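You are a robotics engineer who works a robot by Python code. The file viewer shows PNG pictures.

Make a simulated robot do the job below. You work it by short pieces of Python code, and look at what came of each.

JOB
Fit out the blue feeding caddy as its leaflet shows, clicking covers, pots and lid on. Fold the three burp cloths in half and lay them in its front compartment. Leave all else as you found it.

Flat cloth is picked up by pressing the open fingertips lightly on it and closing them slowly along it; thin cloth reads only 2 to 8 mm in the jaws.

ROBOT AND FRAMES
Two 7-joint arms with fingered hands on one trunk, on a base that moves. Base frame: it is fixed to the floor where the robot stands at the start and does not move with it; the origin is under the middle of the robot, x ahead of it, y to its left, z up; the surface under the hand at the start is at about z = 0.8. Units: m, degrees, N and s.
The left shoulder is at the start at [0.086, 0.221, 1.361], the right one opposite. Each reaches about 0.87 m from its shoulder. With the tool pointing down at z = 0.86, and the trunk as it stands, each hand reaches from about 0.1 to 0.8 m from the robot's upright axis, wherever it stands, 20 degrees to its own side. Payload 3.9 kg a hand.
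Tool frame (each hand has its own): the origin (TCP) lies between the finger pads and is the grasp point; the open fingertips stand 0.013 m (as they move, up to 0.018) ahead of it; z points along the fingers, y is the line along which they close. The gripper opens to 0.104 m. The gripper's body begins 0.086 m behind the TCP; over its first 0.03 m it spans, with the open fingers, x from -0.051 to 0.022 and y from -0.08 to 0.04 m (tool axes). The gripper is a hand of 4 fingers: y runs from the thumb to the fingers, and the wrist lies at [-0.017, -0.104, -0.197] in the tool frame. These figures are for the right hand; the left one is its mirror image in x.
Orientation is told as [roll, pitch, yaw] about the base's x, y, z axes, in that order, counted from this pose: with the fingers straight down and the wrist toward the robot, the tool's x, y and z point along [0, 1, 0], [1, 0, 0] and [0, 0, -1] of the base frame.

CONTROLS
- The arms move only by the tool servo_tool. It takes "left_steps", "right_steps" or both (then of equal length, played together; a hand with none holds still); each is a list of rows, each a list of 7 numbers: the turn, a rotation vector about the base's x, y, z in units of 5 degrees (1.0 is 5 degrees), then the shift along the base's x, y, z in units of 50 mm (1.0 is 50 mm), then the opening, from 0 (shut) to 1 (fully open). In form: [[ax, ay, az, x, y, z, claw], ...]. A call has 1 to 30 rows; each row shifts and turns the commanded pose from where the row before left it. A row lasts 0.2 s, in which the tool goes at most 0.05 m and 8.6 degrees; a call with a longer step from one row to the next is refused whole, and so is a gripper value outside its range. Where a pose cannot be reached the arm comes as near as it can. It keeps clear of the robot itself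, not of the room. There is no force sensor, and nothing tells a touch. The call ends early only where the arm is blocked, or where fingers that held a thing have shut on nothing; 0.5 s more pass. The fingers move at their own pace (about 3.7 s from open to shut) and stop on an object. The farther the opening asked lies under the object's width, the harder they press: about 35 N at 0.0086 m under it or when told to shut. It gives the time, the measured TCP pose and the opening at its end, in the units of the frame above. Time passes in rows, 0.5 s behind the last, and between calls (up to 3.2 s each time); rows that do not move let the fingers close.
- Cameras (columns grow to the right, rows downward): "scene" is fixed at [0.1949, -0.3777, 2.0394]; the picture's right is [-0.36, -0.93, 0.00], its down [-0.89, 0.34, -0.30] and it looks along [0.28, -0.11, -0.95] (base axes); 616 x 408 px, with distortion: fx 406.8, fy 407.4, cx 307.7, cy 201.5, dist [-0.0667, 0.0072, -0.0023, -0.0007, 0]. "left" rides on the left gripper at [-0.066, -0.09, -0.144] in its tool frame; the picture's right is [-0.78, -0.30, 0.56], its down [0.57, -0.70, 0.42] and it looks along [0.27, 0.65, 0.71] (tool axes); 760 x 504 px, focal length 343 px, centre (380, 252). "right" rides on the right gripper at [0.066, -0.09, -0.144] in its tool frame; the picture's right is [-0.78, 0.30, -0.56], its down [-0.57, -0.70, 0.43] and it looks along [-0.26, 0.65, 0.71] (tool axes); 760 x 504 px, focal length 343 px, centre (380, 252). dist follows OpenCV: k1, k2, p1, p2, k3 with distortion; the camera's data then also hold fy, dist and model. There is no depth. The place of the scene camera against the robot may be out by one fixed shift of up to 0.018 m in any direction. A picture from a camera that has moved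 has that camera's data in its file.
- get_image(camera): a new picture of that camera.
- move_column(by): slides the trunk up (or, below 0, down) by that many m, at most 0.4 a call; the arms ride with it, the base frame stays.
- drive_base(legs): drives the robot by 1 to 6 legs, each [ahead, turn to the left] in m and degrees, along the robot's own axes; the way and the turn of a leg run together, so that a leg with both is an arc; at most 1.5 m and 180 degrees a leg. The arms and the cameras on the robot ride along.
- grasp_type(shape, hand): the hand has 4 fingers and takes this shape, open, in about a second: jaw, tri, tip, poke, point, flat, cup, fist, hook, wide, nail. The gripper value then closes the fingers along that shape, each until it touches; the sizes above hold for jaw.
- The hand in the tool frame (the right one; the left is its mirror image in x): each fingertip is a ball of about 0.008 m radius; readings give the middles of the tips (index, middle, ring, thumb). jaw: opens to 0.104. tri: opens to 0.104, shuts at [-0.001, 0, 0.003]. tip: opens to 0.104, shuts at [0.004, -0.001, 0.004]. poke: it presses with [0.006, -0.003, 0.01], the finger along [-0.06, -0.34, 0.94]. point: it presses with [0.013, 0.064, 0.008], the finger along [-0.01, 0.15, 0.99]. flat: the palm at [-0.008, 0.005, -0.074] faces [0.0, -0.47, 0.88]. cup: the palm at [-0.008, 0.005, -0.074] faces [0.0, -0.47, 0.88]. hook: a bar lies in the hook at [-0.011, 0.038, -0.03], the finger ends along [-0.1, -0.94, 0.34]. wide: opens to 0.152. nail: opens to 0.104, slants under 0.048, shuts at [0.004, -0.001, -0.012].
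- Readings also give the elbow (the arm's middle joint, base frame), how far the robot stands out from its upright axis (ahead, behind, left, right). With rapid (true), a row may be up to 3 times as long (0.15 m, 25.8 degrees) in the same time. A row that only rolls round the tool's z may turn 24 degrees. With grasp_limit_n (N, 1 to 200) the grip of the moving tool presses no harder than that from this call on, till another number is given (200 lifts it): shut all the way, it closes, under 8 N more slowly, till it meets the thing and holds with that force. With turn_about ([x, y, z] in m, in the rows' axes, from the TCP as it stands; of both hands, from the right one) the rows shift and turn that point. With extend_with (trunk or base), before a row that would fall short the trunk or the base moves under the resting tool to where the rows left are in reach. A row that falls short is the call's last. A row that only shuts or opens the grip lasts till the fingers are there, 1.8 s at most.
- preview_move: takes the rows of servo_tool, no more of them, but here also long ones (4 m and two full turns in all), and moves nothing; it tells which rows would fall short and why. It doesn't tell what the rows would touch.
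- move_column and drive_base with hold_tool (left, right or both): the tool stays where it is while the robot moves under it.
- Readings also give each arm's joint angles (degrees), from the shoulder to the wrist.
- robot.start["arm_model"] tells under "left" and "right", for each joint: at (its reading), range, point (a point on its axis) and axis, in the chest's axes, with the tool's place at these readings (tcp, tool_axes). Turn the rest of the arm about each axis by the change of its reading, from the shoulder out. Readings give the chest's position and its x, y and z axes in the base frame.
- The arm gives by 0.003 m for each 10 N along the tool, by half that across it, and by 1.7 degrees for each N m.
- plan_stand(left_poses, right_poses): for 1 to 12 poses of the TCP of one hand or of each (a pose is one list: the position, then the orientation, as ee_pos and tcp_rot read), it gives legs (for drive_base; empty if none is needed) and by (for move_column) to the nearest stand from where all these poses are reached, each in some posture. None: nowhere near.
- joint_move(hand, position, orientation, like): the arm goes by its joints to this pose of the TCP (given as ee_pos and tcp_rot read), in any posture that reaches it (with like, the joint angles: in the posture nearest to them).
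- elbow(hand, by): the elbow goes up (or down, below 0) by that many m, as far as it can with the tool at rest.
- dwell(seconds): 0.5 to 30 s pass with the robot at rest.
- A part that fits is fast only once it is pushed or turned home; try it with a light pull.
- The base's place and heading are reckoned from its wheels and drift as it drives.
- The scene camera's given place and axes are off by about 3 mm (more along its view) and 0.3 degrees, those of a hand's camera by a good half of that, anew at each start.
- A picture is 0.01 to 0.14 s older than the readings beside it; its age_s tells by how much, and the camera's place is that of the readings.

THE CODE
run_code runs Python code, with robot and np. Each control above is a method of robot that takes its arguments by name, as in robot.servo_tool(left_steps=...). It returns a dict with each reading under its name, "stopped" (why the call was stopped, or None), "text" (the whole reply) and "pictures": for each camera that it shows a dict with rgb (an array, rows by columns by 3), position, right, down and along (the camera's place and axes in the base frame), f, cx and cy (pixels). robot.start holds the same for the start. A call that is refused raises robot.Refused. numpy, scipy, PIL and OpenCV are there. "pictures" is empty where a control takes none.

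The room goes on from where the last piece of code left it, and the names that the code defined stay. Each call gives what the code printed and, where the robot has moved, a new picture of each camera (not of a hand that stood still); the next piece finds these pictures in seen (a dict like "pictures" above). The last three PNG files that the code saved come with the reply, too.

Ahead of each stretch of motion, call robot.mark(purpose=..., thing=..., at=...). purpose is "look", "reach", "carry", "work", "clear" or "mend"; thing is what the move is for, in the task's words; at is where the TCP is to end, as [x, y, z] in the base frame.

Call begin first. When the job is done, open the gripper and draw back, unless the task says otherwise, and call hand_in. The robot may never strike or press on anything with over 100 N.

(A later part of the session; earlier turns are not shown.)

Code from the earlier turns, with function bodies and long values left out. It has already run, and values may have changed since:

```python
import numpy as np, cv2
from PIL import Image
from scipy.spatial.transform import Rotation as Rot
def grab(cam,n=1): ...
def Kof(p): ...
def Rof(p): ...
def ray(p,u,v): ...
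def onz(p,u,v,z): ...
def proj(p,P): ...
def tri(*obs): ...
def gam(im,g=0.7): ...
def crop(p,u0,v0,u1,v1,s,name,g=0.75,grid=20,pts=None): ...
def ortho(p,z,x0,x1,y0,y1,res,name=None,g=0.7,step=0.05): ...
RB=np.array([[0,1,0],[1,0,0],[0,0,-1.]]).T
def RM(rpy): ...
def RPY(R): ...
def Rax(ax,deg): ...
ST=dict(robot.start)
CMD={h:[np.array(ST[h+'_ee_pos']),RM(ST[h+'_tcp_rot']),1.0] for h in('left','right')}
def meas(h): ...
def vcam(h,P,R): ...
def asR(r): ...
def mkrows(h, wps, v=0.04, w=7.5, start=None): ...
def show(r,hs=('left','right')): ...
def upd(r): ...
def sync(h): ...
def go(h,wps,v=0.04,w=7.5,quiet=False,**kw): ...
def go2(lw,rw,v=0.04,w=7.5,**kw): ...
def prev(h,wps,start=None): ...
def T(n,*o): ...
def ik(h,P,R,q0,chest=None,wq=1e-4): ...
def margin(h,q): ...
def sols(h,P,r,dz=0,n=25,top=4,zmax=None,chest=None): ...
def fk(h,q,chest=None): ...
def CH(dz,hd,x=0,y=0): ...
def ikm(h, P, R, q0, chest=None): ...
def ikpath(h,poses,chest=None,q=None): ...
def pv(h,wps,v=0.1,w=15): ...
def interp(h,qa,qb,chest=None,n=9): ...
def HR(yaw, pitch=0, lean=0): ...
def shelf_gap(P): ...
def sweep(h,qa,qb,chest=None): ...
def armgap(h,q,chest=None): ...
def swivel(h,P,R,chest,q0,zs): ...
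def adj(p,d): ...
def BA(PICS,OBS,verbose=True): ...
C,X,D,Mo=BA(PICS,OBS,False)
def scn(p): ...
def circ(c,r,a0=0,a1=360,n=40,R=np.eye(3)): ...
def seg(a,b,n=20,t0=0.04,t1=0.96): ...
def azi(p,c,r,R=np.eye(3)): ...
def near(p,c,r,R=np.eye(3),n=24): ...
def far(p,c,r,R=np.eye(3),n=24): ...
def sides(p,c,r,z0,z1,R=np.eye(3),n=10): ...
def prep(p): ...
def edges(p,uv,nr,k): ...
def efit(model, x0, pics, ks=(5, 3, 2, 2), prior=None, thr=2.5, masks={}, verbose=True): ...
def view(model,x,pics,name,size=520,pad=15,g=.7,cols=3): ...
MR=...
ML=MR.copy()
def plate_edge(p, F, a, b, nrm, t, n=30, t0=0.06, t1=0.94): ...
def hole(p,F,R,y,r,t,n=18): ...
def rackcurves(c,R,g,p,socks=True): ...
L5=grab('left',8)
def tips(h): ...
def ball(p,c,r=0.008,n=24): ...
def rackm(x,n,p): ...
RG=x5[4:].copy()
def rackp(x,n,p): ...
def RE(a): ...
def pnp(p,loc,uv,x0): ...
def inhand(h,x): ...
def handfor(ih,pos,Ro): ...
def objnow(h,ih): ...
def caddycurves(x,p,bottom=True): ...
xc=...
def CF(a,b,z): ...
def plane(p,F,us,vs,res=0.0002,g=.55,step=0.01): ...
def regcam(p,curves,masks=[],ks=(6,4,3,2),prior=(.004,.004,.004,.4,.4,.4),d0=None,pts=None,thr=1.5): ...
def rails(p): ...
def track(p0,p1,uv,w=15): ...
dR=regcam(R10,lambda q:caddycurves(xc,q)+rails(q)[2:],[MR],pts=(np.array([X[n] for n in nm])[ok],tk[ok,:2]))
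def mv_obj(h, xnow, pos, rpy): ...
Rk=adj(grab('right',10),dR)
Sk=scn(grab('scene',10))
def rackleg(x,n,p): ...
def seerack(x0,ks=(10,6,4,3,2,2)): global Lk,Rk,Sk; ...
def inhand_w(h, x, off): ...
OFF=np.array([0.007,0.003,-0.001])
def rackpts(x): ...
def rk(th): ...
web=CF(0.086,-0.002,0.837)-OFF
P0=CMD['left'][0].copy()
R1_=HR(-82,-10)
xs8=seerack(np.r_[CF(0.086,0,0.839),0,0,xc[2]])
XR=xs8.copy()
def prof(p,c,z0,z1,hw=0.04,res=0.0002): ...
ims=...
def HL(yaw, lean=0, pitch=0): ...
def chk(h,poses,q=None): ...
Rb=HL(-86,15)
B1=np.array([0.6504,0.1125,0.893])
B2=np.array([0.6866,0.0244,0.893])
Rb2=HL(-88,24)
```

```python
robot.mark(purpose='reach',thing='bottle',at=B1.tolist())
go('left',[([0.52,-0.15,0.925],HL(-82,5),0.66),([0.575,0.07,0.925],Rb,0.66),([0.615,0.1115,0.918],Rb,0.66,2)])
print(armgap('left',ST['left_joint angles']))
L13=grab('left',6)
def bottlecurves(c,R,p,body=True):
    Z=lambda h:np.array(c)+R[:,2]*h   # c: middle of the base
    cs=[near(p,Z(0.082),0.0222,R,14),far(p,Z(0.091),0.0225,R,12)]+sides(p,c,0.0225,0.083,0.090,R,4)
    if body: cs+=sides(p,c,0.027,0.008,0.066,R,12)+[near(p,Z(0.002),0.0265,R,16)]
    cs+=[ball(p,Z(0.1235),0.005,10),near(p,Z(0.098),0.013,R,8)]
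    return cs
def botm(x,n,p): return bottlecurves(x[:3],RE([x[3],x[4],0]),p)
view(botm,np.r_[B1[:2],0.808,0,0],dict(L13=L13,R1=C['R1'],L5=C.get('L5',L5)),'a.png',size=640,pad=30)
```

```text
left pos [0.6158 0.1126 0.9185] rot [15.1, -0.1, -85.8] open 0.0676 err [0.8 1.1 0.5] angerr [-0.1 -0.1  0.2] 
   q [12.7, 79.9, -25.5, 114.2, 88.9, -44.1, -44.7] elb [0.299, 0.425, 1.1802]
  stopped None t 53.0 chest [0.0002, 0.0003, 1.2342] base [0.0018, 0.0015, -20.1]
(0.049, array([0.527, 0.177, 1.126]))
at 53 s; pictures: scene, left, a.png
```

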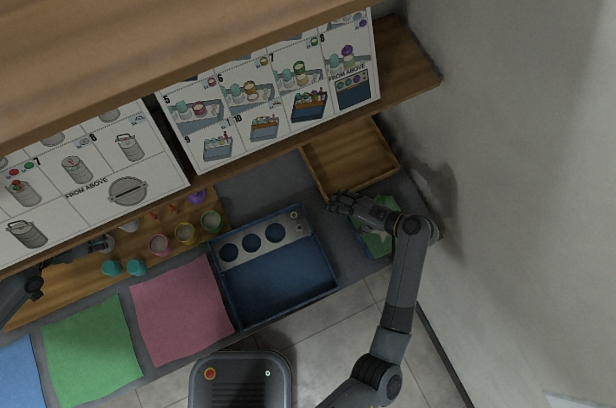

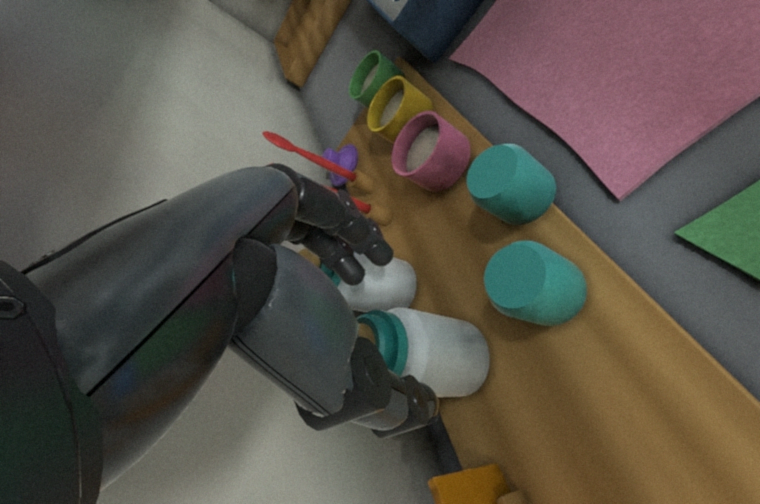

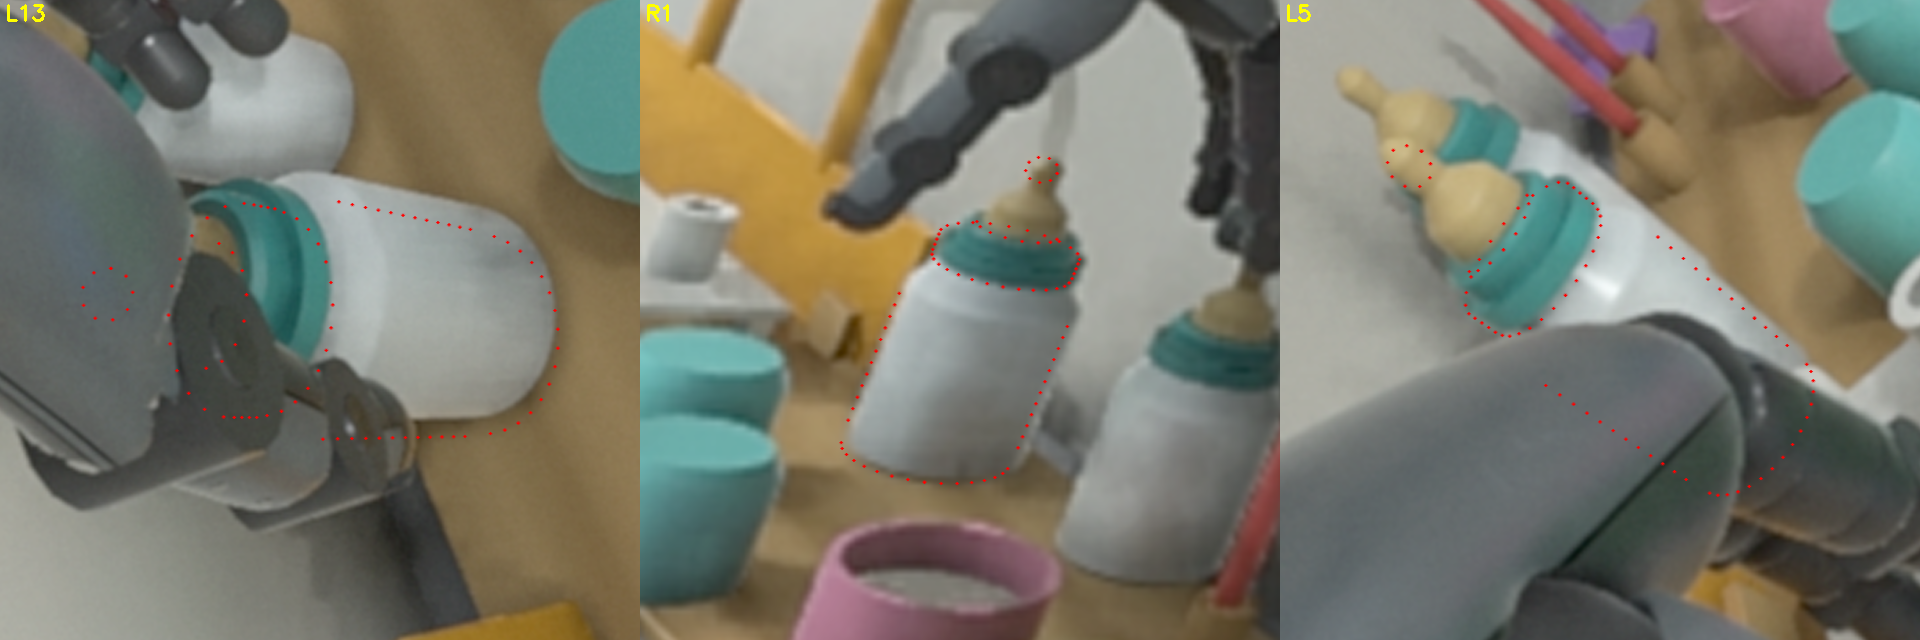

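```python
def covercurves(c,R,p,g=(0.0235,0.0197,0.044)):
    r,rt,h=g; Z=lambda z:np.array(c)+R[:,2]*z
    return [near(p,Z(0),r,R,16),circ(Z(h),rt,n=24,R=R)]+sides(p,c,r,0.004,0.030,R,8)
def potcurves(c,R,p,g=(0.030,0.027,0.046),bottom=True):
    r,ri,h=g; Z=lambda z:np.array(c)+R[:,2]*z   # c: middle of the rim
    cs=[far(p,Z(0),r,R,20),near(p,Z(0),ri,R,16)]+sides(p,c,r,-0.003,-0.032,R,8)
    return cs
I3=np.eye(3)
PA={k:C[k] for k in('S','L0','L2','L3','L4','R1','R2')}; MKA={k:[ML if k[0]=='L' else MR] for k in PA if k!='S'}
OB={}
def sub(ks): return {k:PA[k] for k in ks}
for nm_,x0,ks in(('bL',B1,('S','L2','R1','R2')),('bR',B2,('L0','R1','R2','L3','L4'))):
    x=efit(lambda x,n,p:bottlecurves(x,I3,p),np.r_[x0[:2],0.808],sub(ks),masks=MKA,prior=np.array([.005,.005,.001])); OB[nm_]=x; print(nm_,x)
for nm_,x0,ks in(('cL',[0.562,0.105],('S','L0','L2','R1')),('cR',[0.542,0.038],('S','L0','L3','L4','R1','R2'))):
    x=efit(lambda x,n,p:covercurves(x[:3],I3,p,x[3:]),np.r_[x0,0.808,0.0235,0.0197,0.044],sub(ks),ks=(8,5,3,2),masks=MKA,prior=np.array([.005,.005,.001,.002,.002,.002])); OB[nm_]=x[:3]; print(nm_,x)
for nm_,x0,ks in(('pink',X['pinkrim'],('S','L0','L2','L3','L4','R1')),('yel',X['yelrim'],('S','L0','L2','L3','R1')),('grn',X['grnrim'],('S','L2','L3','R1','R2'))):
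    x=efit(lambda x,n,p:potcurves(x[:3],I3,p,(x[3],x[4],0.046)),np.r_[x0,0.030,0.027],sub(ks),ks=(3,2,2),masks=MKA,prior=np.array([.005,.005,.003,.002,.002])); OB[nm_]=x[:3]; print(nm_,x)
def boardcurves(p,names):
    cs=[]
    for n in names:
        cs+= bottlecurves(OB[n],I3,p) if n[0]=='b' else covercurves(OB[n],I3,p) if n[0]=='c' else potcurves(OB[n],I3,p)
    return cs
def told(p,d,Xw):
    M=Rot.from_rotvec(np.radians(d[3:6])).as_matrix(); return p['position']+M.T@(np.array(Xw)-p['position']-d[:3])
ML13=np.array([(0,255),(270,162),(300,170),(392,245),(395,268),(355,290),(360,330),(392,370),(440,385),(442,425),(380,440),(300,430),(230,350),(130,480),(100,504),(0,504)],np.float32)
nms=['bL','bR','cL','cR','pink','yel','grn']
d13=regcam(L13,lambda q:boardcurves(q,nms),[ML13],ks=(10,6,4,3,2))
for n in nms: print(n,(told(L13,d13,OB[n])-OB[n])*1000)
view(lambda x,n,p:boardcurves(p,nms),None,dict(L=adj(L13,d13)),'a.png',size=1100)
```

```text
S 67 / 92 med 0.25 | L2 64 / 92 med 0.75 | R1 83 / 92 med 0.48 | R2 76 / 92 med 0.48 | 
bL [0.6513 0.112  0.8082]
L0 51 / 92 med 0.50 | R1 82 / 92 med 0.49 | R2 86 / 92 med 0.49 | L3 44 / 92 med 0.28 | L4 26 / 92 med 0.53 | 
bR [0.6868 0.0222 0.8096]
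S 53 / 56 med 0.25 | L0 23 / 56 med 0.47 | L2 44 / 56 med 0.44 | R1 38 / 56 med 0.27 | 
cL [0.5684 0.1053 0.8078 0.0231 0.0193 0.0468]
S 53 / 56 med 0.04 | L0 29 / 56 med 0.50 | L3 51 / 56 med 0.48 | L4 43 / 56 med 0.28 | R1 52 / 56 med 0.45 | R2 53 / 56 med 0.25 | 
cR [0.5442 0.0336 0.8102 0.0234 0.019  0.0456]
S 39 / 52 med 0.49 | L0 46 / 52 med 0.31 | L2 29 / 52 med 0.49 | L3 50 / 52 med 0.44 | L4 50 / 52 med 0.33 | R1 41 / 52 med 0.51 | 
pink [ 0.5812 -0.0519  0.8557  0.0301  0.0294]
S 35 / 52 med 0.20 | L0 20 / 52 med 0.70 | L2 52 / 52 med 0.18 | L3 51 / 52 med 0.54 | R1 44 / 52 med 0.25 | 
yel [ 0.588  -0.1355  0.8552  0.0302  0.0267]
S 32 / 52 med 0.22 | L2 40 / 52 med 0.52 | L3 46 / 52 med 0.49 | R1 44 / 52 med 0.42 | R2 44 / 52 med 0.36 | 
grn [ 0.5954 -0.2187  0.8537  0.0302  0.0255]
reg [ 0.6  3.9 -0.4] [ 0.19 -0.62  0.33] n 299
bL [-3.6001 -5.5147 -0.8199]
bR [-4.0973 -5.7108 -0.8987]
cL [-3.6351 -5.041   0.0973]
cR [-4.0163 -4.8927  0.602 ]
pink [-4.014  -4.9517  0.489 ]
yel [-4.4945 -4.9904  0.6982]
grn [-4.9848 -5.0357  0.9007]
at 53 s; pictures: a.png
```

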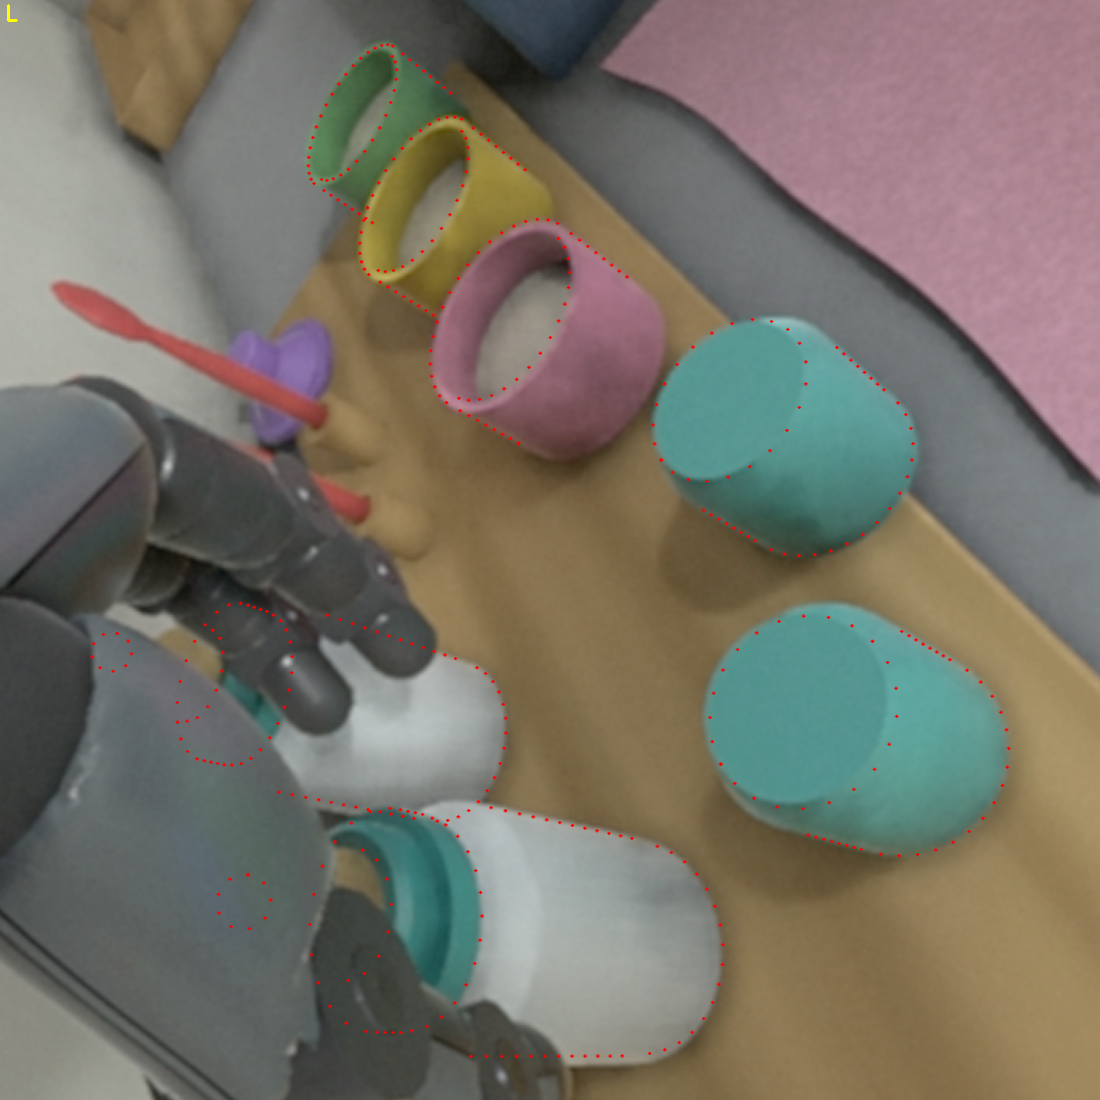

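```python
bt=told(L13,d13,OB['bL']); G=bt+[-0.0008,0.001,0.0872]; print(G)
robot.mark(purpose='reach',thing='bottle',at=G.tolist())
go('left',[(G+[-0.012,0,0.006],None,0.66,2),(G,None,0.66,2),(None,None,0.2,2)],grasp_limit_n=20)
print(ST['left_fingertips'])
L14=grab('left',4)
crop(L14,280,200,520,440,4,'a.png',g=.7)
```

```text
[0.6469 0.1075 0.8945]
left pos [0.6468 0.1083 0.894 ] rot [15.1, 0.1, -85.8] open 0.0374 err [-0.1  0.8 -0.5] angerr [ 0.1 -0.1  0.2] 
   q [18.5, 72.7, -29.6, 105.2, 87.5, -46.6, -49.0] elb [0.3169, 0.4051, 1.152]
  stopped None t 55.6 chest [0.0002, -0.0001, 1.2342] base [0.0018, 0.0015, -20.1]
[[-0.0098, 0.025, 0.0049], [0.0111, 0.0277, 0.0048], [0.0304, -0.0072, -0.0608], [0.0002, -0.0287, 0.004]]
at 56 s; pictures: scene, left, a.png
```

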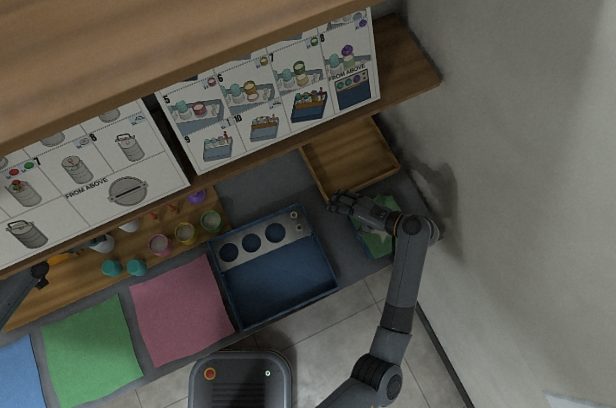

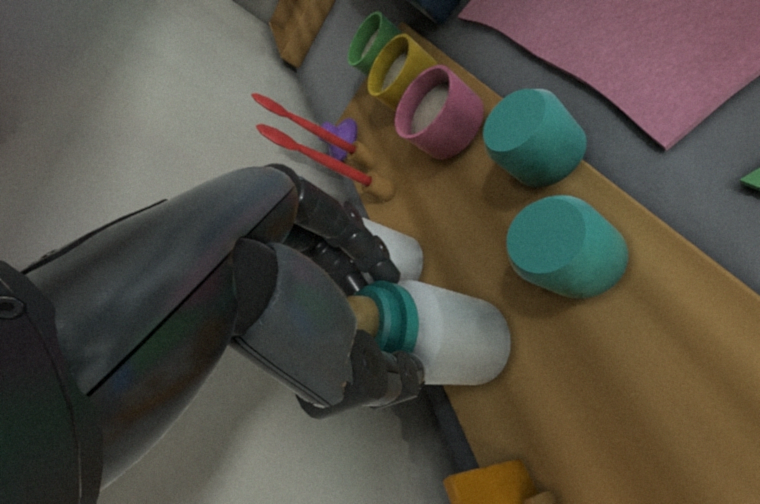

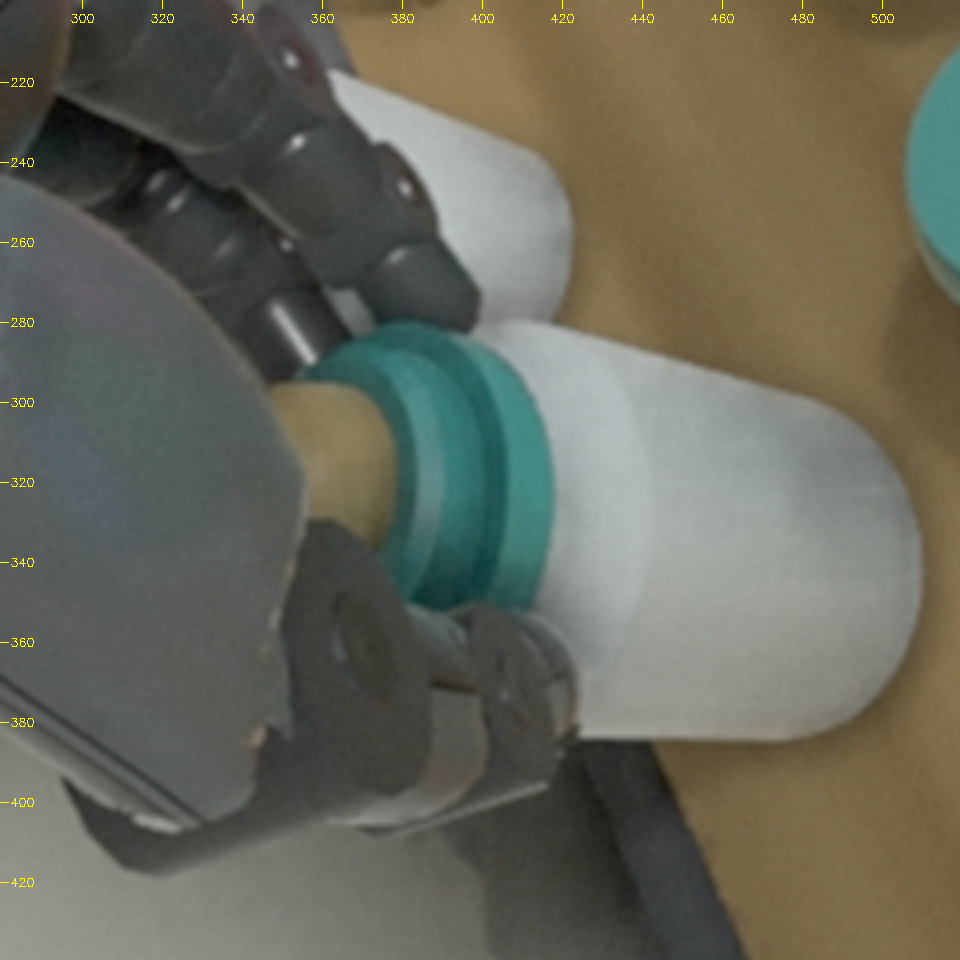

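```python
def RF(a,b,z=0): return np.r_[XR[:2],0.8395]+Rax([0,0,1],XR[5])@[a,b,z]
H1,H2,H3=RF(0,RG[2]),RF(0,RG[3]),RF(0,RG[4]); print(H1,H2,H3)
robot.mark(purpose='carry',thing='bottle',at=(H2-OFF+[0,0,0.052]).tolist())
go('left',[(G+[-0.003,0,0.015],None,None,2),(G+[-0.02,0,0.058],None,None,3)])
L15=grab('left',4)
ML15=np.array([(0,255),(270,162),(300,170),(372,225),(402,270),(398,285),(345,298),(358,328),(378,340),(385,350),(415,352),(427,380),(415,400),(315,422),(230,350),(130,480),(100,504),(0,504)],np.float32)
def botL(x,n,p):
    cs=bottlecurves(x[:3],RE([x[3],x[4],0]),p); return [cs[0]]+cs[4:7]+[cs[8]]
P,R=meas('left')
xb=efit(botL,np.r_[P+[0.0008,-0.001,-0.087],0,0],dict(L=L15),ks=(10,6,3,2),masks=dict(L=[ML15]),prior=np.array([.005,.005,.005,3,3])); print(xb, xb[:3]-P)
view(botL,xb,dict(L=L15),'a.png',size=700,pad=30)
```

```text
[ 0.4866 -0.2383  0.8395] [ 0.4904 -0.3099  0.8395] [ 0.4944 -0.3864  0.8395]
left pos [0.6269 0.1079 0.9526] rot [15.2, 0.1, -85.8] open 0.0372 err [-0.   0.4  0.1] angerr [ 0.1 -0.2  0.2] 
   q [16.7, 81.3, -24.6, 113.8, 91.8, -47.4, -43.7] elb [0.3071, 0.4229, 1.1929]
  stopped None t 57.1 chest [0.0002, -0.0003, 1.235] base [0.0018, 0.0015, -20.1]
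L 49 / 62 med 0.27 | 
[ 0.625   0.1105  0.8758 -1.7297 -1.0741] [-0.0019  0.0026 -0.0768]
at 57 s; pictures: scene, left, a.png
```

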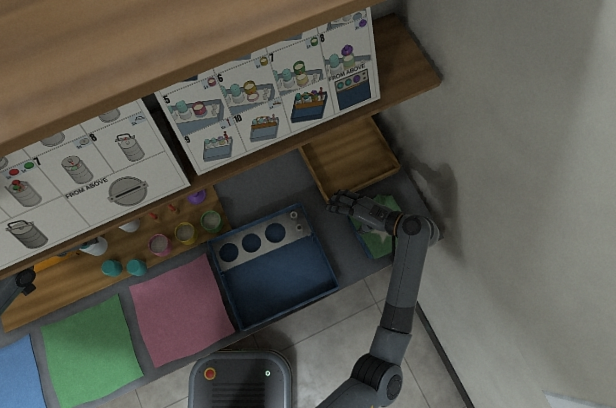

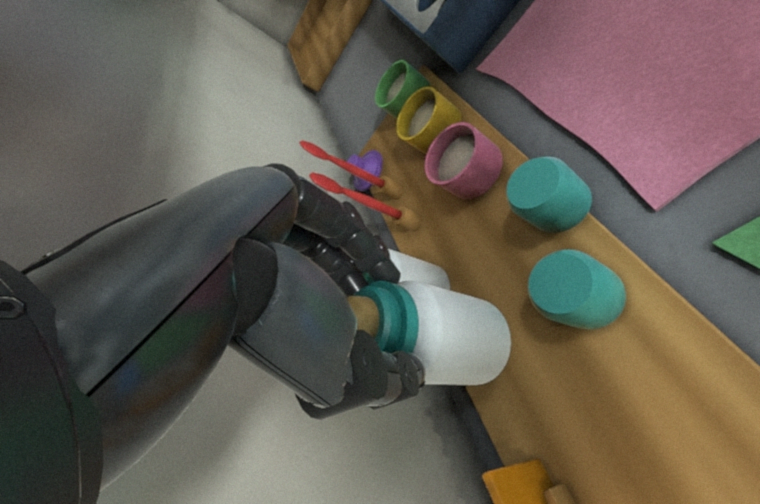

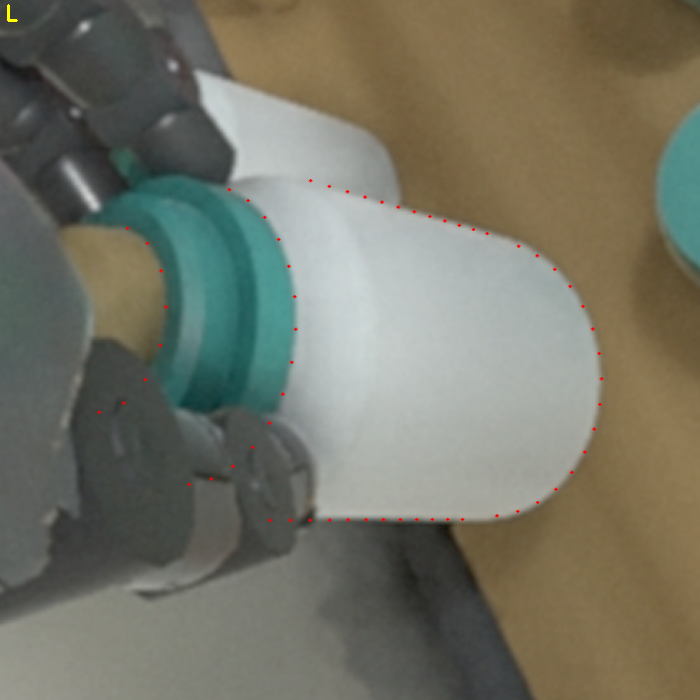

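```python
IH=(Rb.T@np.array([0.0008,-0.001,-0.0868]),Rb.T)
Y31=Rax([0,0,1],31)
Ht=H1-OFF
w1=handfor(IH,[0.555,0.0,0.875],Rax([0,0,1],8)); w2=handfor(IH,[0.49,-0.15,0.888],Rax([0,0,1],24)); w3=handfor(IH,np.r_[Ht[:2],0.886],Y31); w4=handfor(IH,Ht+[0,0,0.007],Y31)
robot.mark(purpose='carry',thing='bottle',at=(w4[0]-[0,0,0.04]).tolist())
go('left',[(*w1,None),(*w2,None),(*w3,None,3),(*w4,None,3)])
def snap(n=8):
    global Rk,Sk,Lk
    Rk=adj(grab('right',n),dR); Sk=scn(grab('scene',n)); Lk=grab('left',4)
snap()
def bottlecurves(c,R,p,body=True):
    Z=lambda h:np.array(c)+R[:,2]*h   # c: middle of the base
    cs=[near(p,Z(0.082),0.0222,R,14),far(p,Z(0.091),0.0225,R,12)]+sides(p,c,0.0225,0.083,0.090,R,4)
    cs+=sides(p,c,0.0276,0.008,0.066,R,12)+[near(p,Z(0.002),0.027,R,16)]
    cs+=[ball(p,Z(0.1235),0.005,10),near(p,Z(0.098),0.013,R,8)]
    return cs
def rackw(p): return rackcurves(XR[:3],RE(XR[3:6]),RG,p,True)
xb=np.r_[H1+[0,0,0.007],0,0]
view(lambda x,n,p:botm(x,n,p)+rackw(p)[:2],xb,dict(R=Rk,S=Sk),'a.png',size=800,pad=20)
```

```text
left pos [ 0.4791 -0.2403  0.9337] rot [15.0, -0.1, -54.8] open 0.0363 err [ 0.7  0.5 -0.6] angerr [-0.1 -0.1  0.2] 
   q [45.2, 24.5, -63.5, 107.8, 16.0, -81.7, 40.8] elb [0.3809, 0.1669, 1.0571]
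  stopped None t 60.8 chest [0.0002, -0.0001, 1.2343] base [0.0018, 0.0015, -20.1]
at 61 s; pictures: scene, left, a.png
```

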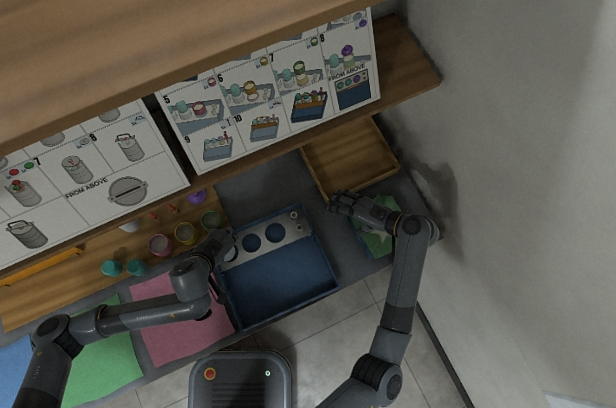

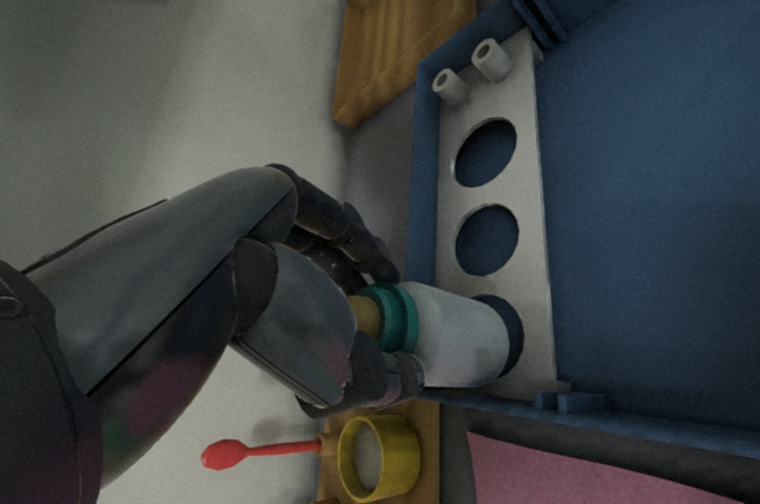

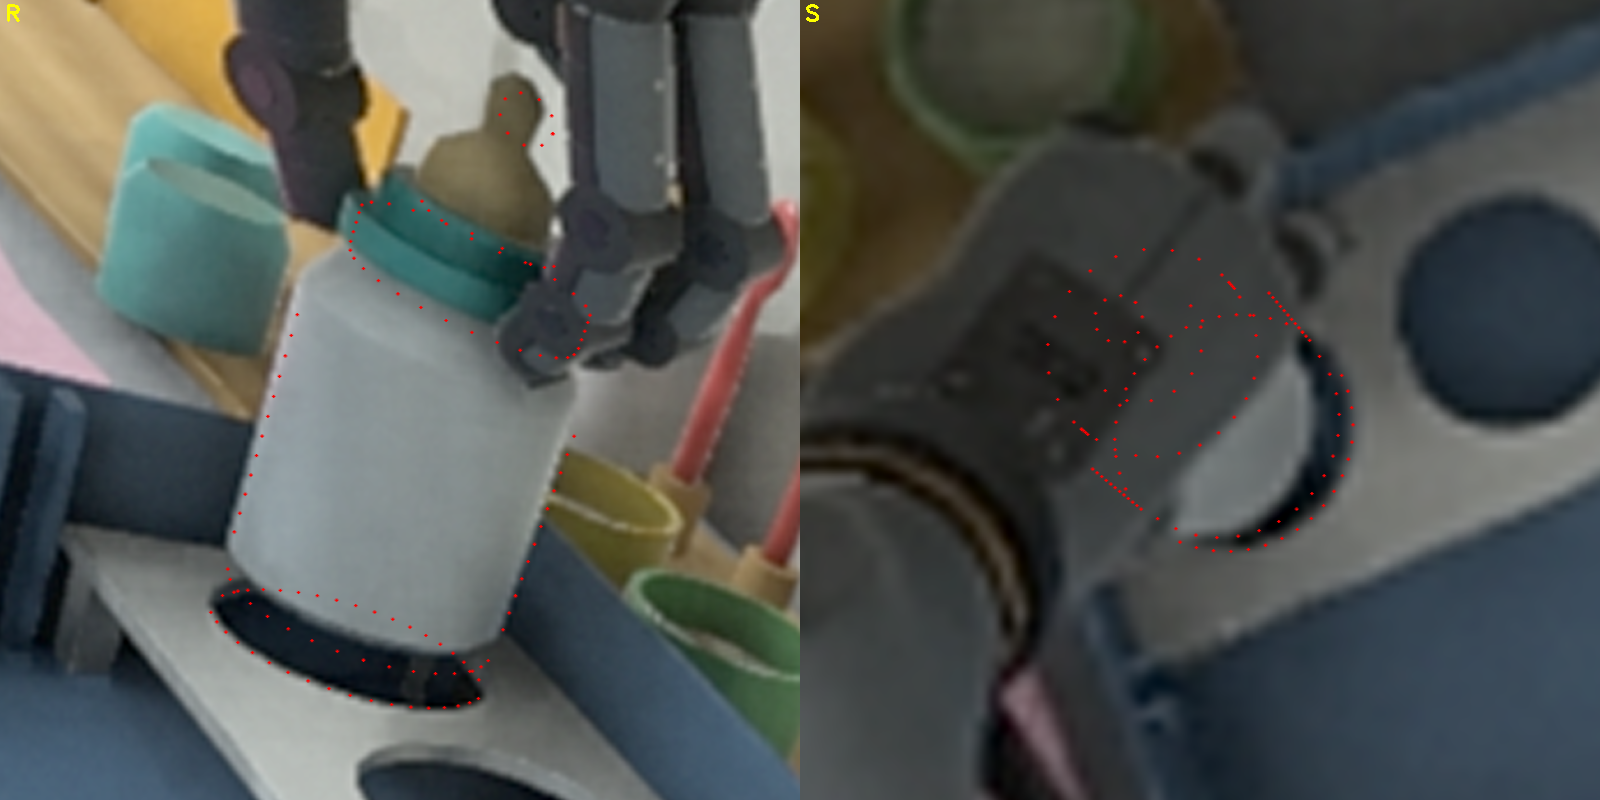

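```python
MLB=np.array([(0,255),(270,162),(300,170),(372,225),(402,270),(420,278),(500,300),(516,345),(500,385),(415,400),(315,422),(230,350),(130,480),(100,504),(0,504)],np.float32)
def regleft(p,masks,d0=None,extra=lambda q:[]):
    d0=np.r_[OFF,0,0,0] if d0 is None else d0
    return regcam(p,lambda q:rackw(q)+extra(q),masks,ks=(10,6,4,3,2),prior=(.008,.008,.008,.5,.5,.5),d0=d0)
dL=regleft(Lk,[MLB]); Lc=adj(Lk,dL); print('hole1 told-world',(told(Lk,dL,H1)-H1)*1000)
def botall(x,n,p):
    cs=bottlecurves(x[:3],RE([x[3],x[4],0]),p)
    return [cs[0]]+cs[4:7] if n=='L' else [cs[6][3:-3]] if n=='S' else cs[:1]+cs[4:8]
xb=efit(botall,np.r_[H1+[0,0.005,0.009],0,0],dict(L=Lc,R=Rk,S=Sk),ks=(8,5,3,2),masks=dict(L=[ML15]),prior=np.array([.005,.005,.005,3,3])); print(xb,(xb[:3]-H1)*1000)
view(lambda x,n,p:botall(x,n,p)+rackw(p)[:4],xb,dict(L=Lc,R=Rk,S=Sk),'a.png',size=640,pad=20)
```

```text
reg [ 1.5  3.9 -4.8] [ 0.11 -1.71  0.45] n 207
hole1 told-world [-7.9865 -5.4159  0.6926]
L 34 / 54 med 0.42 | R 55 / 64 med 0.20 | S 10 / 10 med 0.23 | 
[ 0.4885 -0.2318  0.849   1.5129 -1.5423] [1.8807 6.4905 9.4559]
at 61 s; pictures: a.png
```

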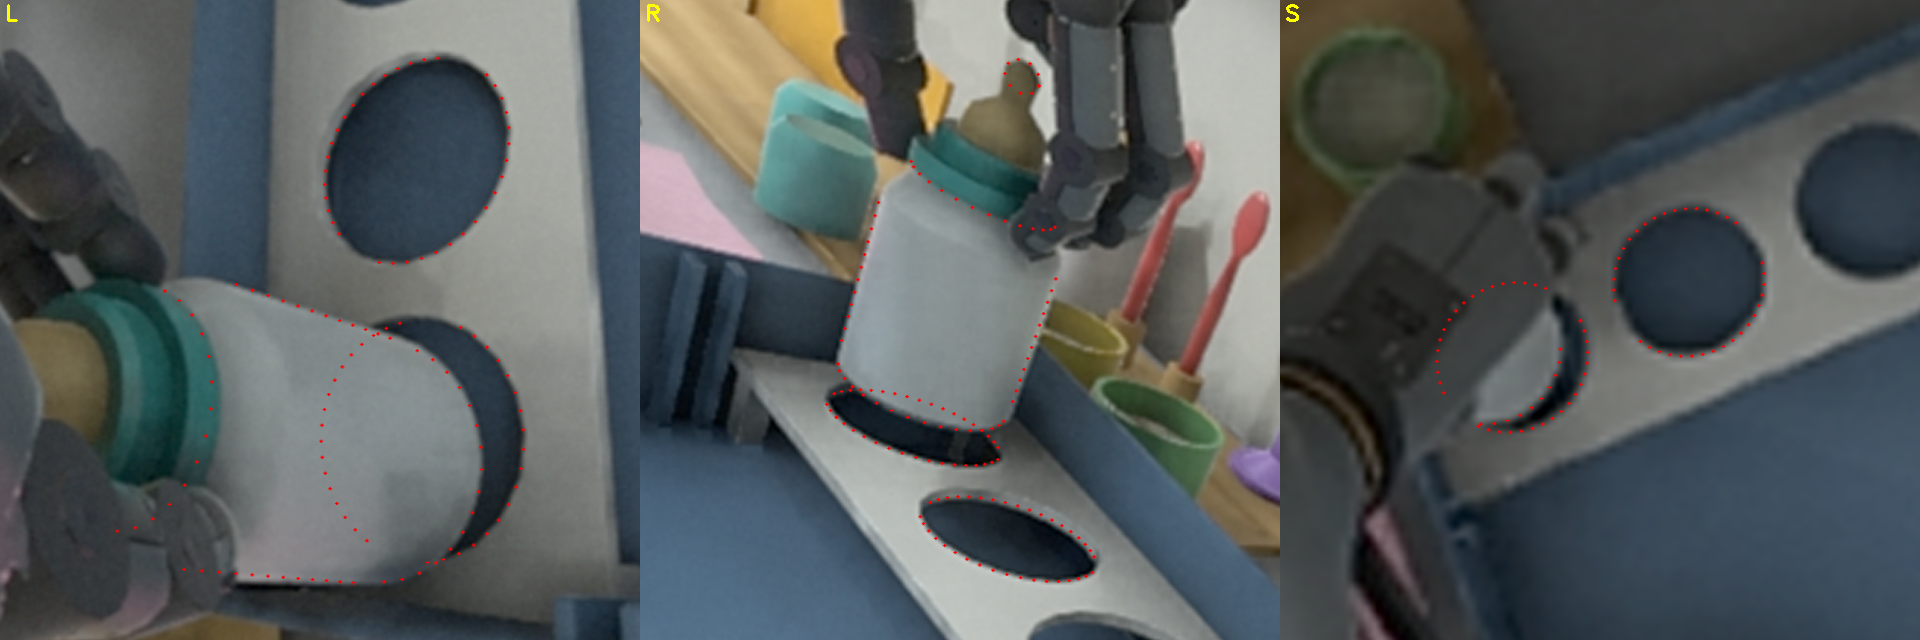

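```python
def nudge(h,piv,shift,rot=(0,0,0)):
    P,R=CMD[h][:2]; M=RE(rot); piv=np.array(piv); return piv+np.array(shift)+M@(P-piv),M@R
piv=objnow('left',IH)[:3]
w=nudge('left',piv,np.r_[(H1-xb[:3])[:2],-0.004],[-1.2,0.3,0])
go('left',[(*w,None,2),(w[0]-[0,0,0.012],None,None,3)])
snap(); dL=regleft(Lk,[MLB],dL); Lc=adj(Lk,dL)
xb=efit(botall,np.r_[H1+[0,0,-0.0065],0,-1],dict(L=Lc,R=Rk),ks=(8,5,3,2),masks=dict(L=[ML15]),prior=np.array([.005,.005,.005,3,3])); print(xb,(xb[:3]-H1)*1000)
view(lambda x,n,p:botall(x,n,p),xb,dict(L=Lc,R=Rk),'a.png',size=700,pad=25)
```

```text
left pos [ 0.4778 -0.2452  0.918 ] rot [14.2, -0.6, -54.7] open 0.0363 err [ 0.8  0.3 -0.3] angerr [0.2 0.  0.3] 
   q [44.0, 23.8, -64.5, 106.0, 14.4, -79.2, 41.6] elb [0.3759, 0.167, 1.051]
  stopped None t 62.0 chest [0.0001, -0.0004, 1.2343] base [0.0018, 0.0015, -20.1]
reg [ 1.7  3.1 -4.6] [ 0.12 -1.71  0.7 ] n 193
L 36 / 54 med 0.74 | R 46 / 64 med 0.53 | 
[ 0.4868 -0.2381  0.8332  0.6448 -1.5118] [ 0.1414  0.1503 -6.2714]
at 62 s; pictures: scene, left, a.png
```

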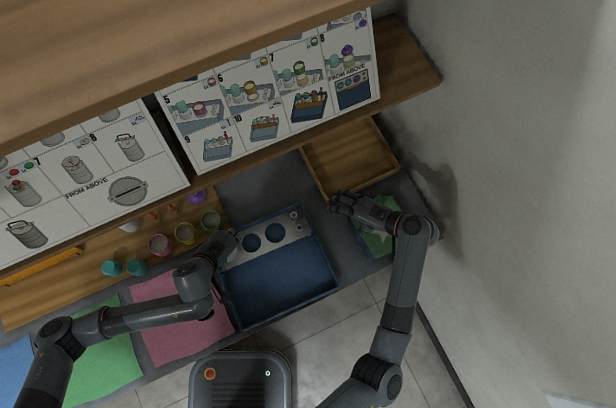

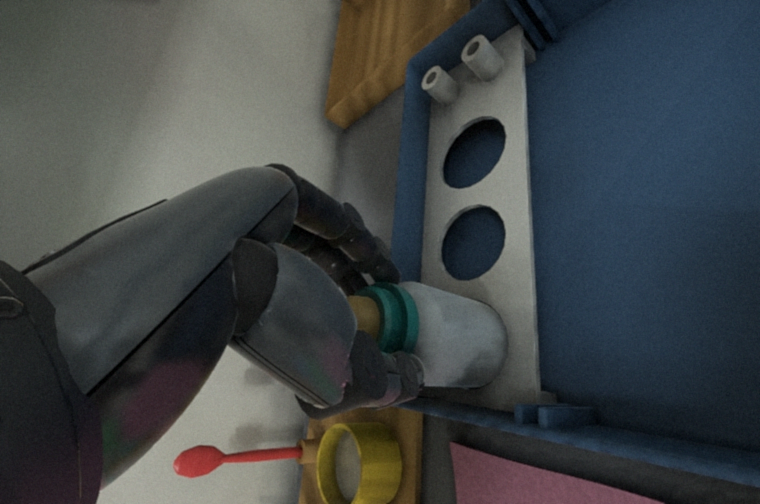

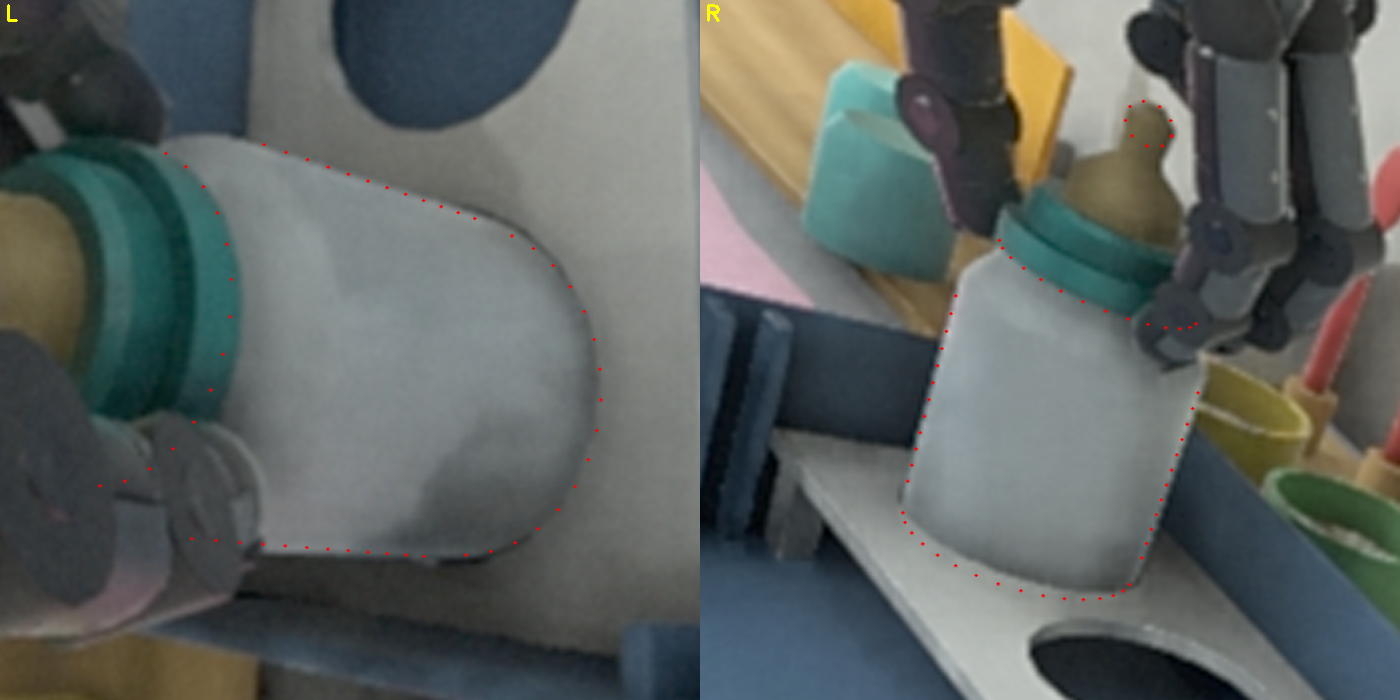

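```python
P0=CMD['left'][0].copy(); Pb1=P0-[0,0,0.028]; Rb1=CMD['left'][1].copy()
go('left',[(Pb1,None,None,4)])
robot.mark(purpose='clear',thing='bottle',at=(Pb1+[-0.015,0,0.065]).tolist())
go('left',[(None,None,0.58,1),(Pb1+[-0.012,0,0.062],None,0.58,3)],quiet=True)
Rb2=HL(-88,24); bt=told(L13,d13,OB['bR']); G=bt+[-0.0012,0.001,0.0865]; print(G)
robot.mark(purpose='reach',thing='bottle',at=G.tolist())
go('left',[([0.53,-0.11,0.955],HL(-68,18),0.6),([0.59,0.005,0.93],Rb2,0.6),(G+[-0.034,0,0.018],Rb2,0.6,3)])
print(armgap('left',ST['left_joint angles']))
L16=grab('left',6); nms=['bR','cL','cR','pink','yel','grn']
d16=regcam(L16,lambda q:boardcurves(q,nms),[ML13],ks=(8,5,3,2),d0=d13); print((told(L16,d16,OB['bR'])-OB['bR'])*1000)
view(lambda x,n,p:boardcurves(p,nms),None,dict(L=adj(L16,d16)),'a.png',size=900)
```

```text
left pos [ 0.4769 -0.2459  0.8919] rot [14.3, -0.7, -54.8] open 0.0363 err [-0.1 -0.4  1.6] angerr [ 0.2 -0.1  0.2] 
   q [42.3, 23.4, -66.2, 103.3, 12.0, -75.9, 42.4] elb [0.3688, 0.169, 1.0431]
  stopped None t 63.3 chest [-0.0004, -0.0001, 1.2343] base [0.0018, 0.0015, -20.1]
[0.6815 0.0175 0.8952]
left pos [0.6479 0.0176 0.9132] rot [24.2, -0.2, -87.8] open 0.0615 err [ 0.4  0.1 -0. ] angerr [-0.2 -0.2  0.2] 
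   q [32.7, 72.3, -48.9, 111.4, 66.6, -36.0, -29.2] elb [0.351, 0.381, 1.1658]
  stopped None t 68.3 chest [-0.0, -0.0003, 1.2341] base [0.0018, 0.0015, -20.1]
(0.07, array([0.523, 0.094, 1.094]))
reg [3.4 2.6 0.9] [ 0.38 -0.32  0.35] n 253
[-5.1034 -4.967  -1.2315]
at 68 s; pictures: scene, left, a.png
```

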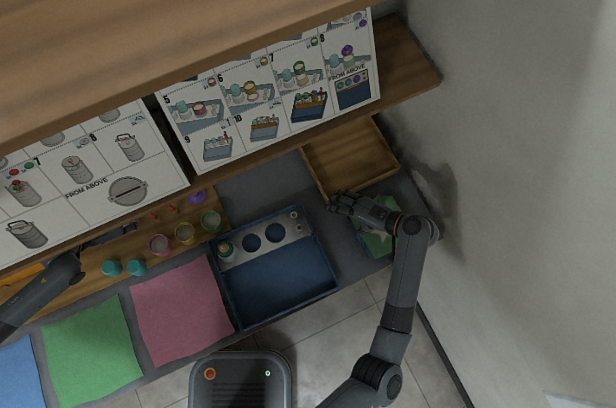

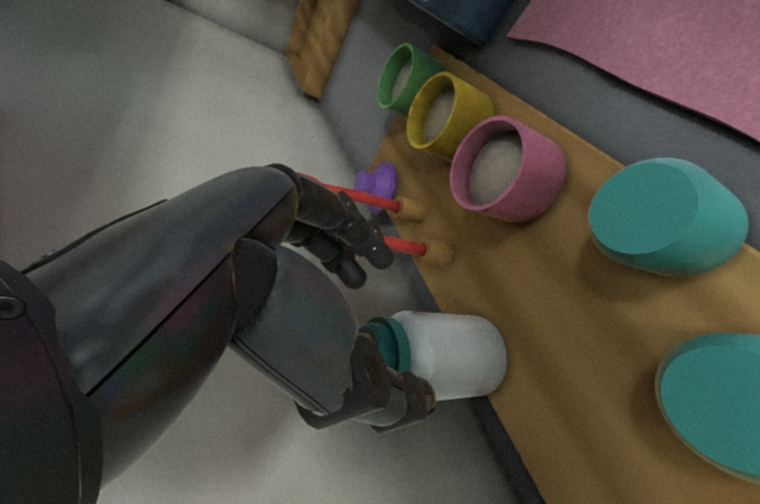

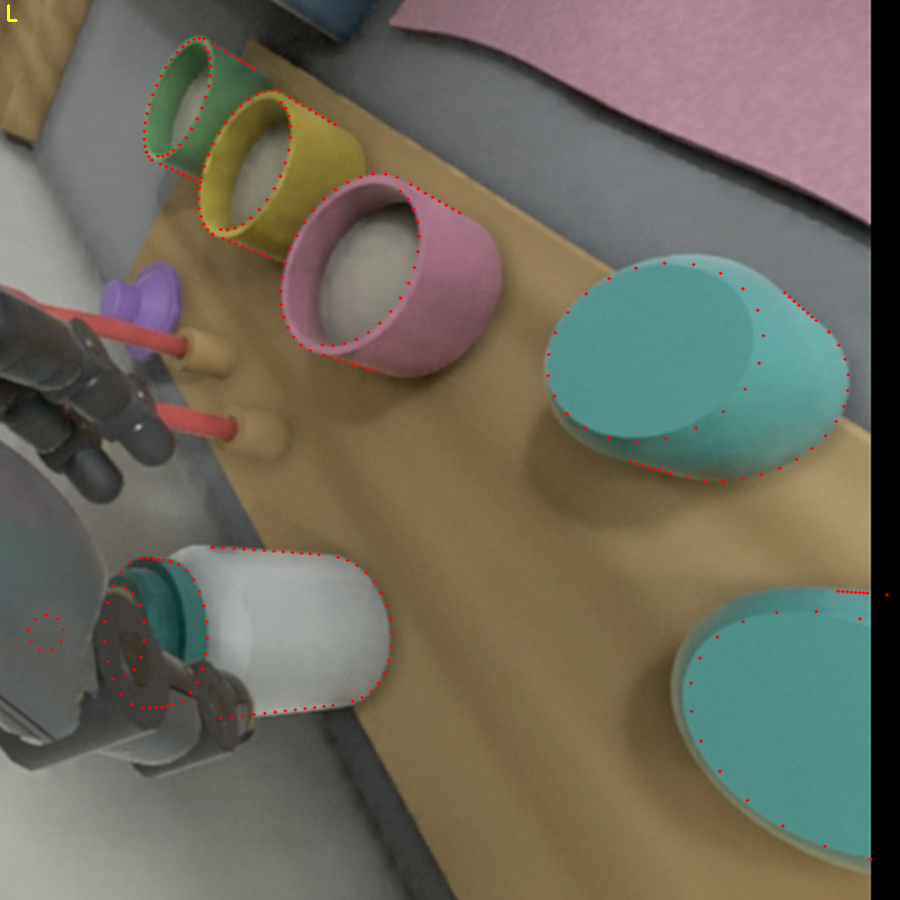

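```python
bt=told(L16,d16,OB['bR']); G=bt+[-0.0016,0.001,0.087]; print(G)
robot.mark(purpose='reach',thing='bottle',at=G.tolist())
go('left',[(G+[-0.012,0,0.005],None,0.6,2),(G,None,0.6,2),(None,None,0.2,2)],grasp_limit_n=20)
print(ST['left_fingertips'])
if 0.033<ST['left_opening']<0.046:
    robot.mark(purpose='carry',thing='bottle',at=(H2-OFF+[0,0,0.052]).tolist())
    go('left',[(G+[-0.005,0,0.015],None,None,2),(G+[-0.03,0,0.058],None,None,3)])
L17=grab('left',4)
crop(L17,280,200,540,440,3,'a.png',g=.7)
```

```text
[0.6801 0.0183 0.8954]
left pos [0.6803 0.0183 0.896 ] rot [24.3, -0.2, -87.8] open 0.0376 err [0.2 0.  0.6] angerr [-0.2 -0.3  0.2] 
   q [35.9, 67.7, -50.4, 102.6, 71.3, -35.8, -36.5] elb [0.3642, 0.3621, 1.154]
  stopped None t 70.8 chest [-0.0, -0.0003, 1.2341] base [0.0018, 0.0015, -20.1]
[[-0.0089, 0.0233, 0.003], [0.0116, 0.0271, 0.0031], [0.0295, -0.0069, -0.0607], [0.0001, -0.0278, 0.0027]]
left pos [0.6507 0.0193 0.9535] rot [24.0, 0.0, -87.8] open 0.0367 err [0.6 1.  0.1] angerr [ 0.  -0.   0.2] 
   q [36.2, 75.9, -47.6, 113.8, 71.8, -38.9, -29.1] elb [0.354, 0.3851, 1.1901]
  stopped None t 72.3 chest [-0.0001, -0.0, 1.2348] base [0.0018, 0.0015, -20.1]
at 72 s; pictures: scene, left, a.png
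```

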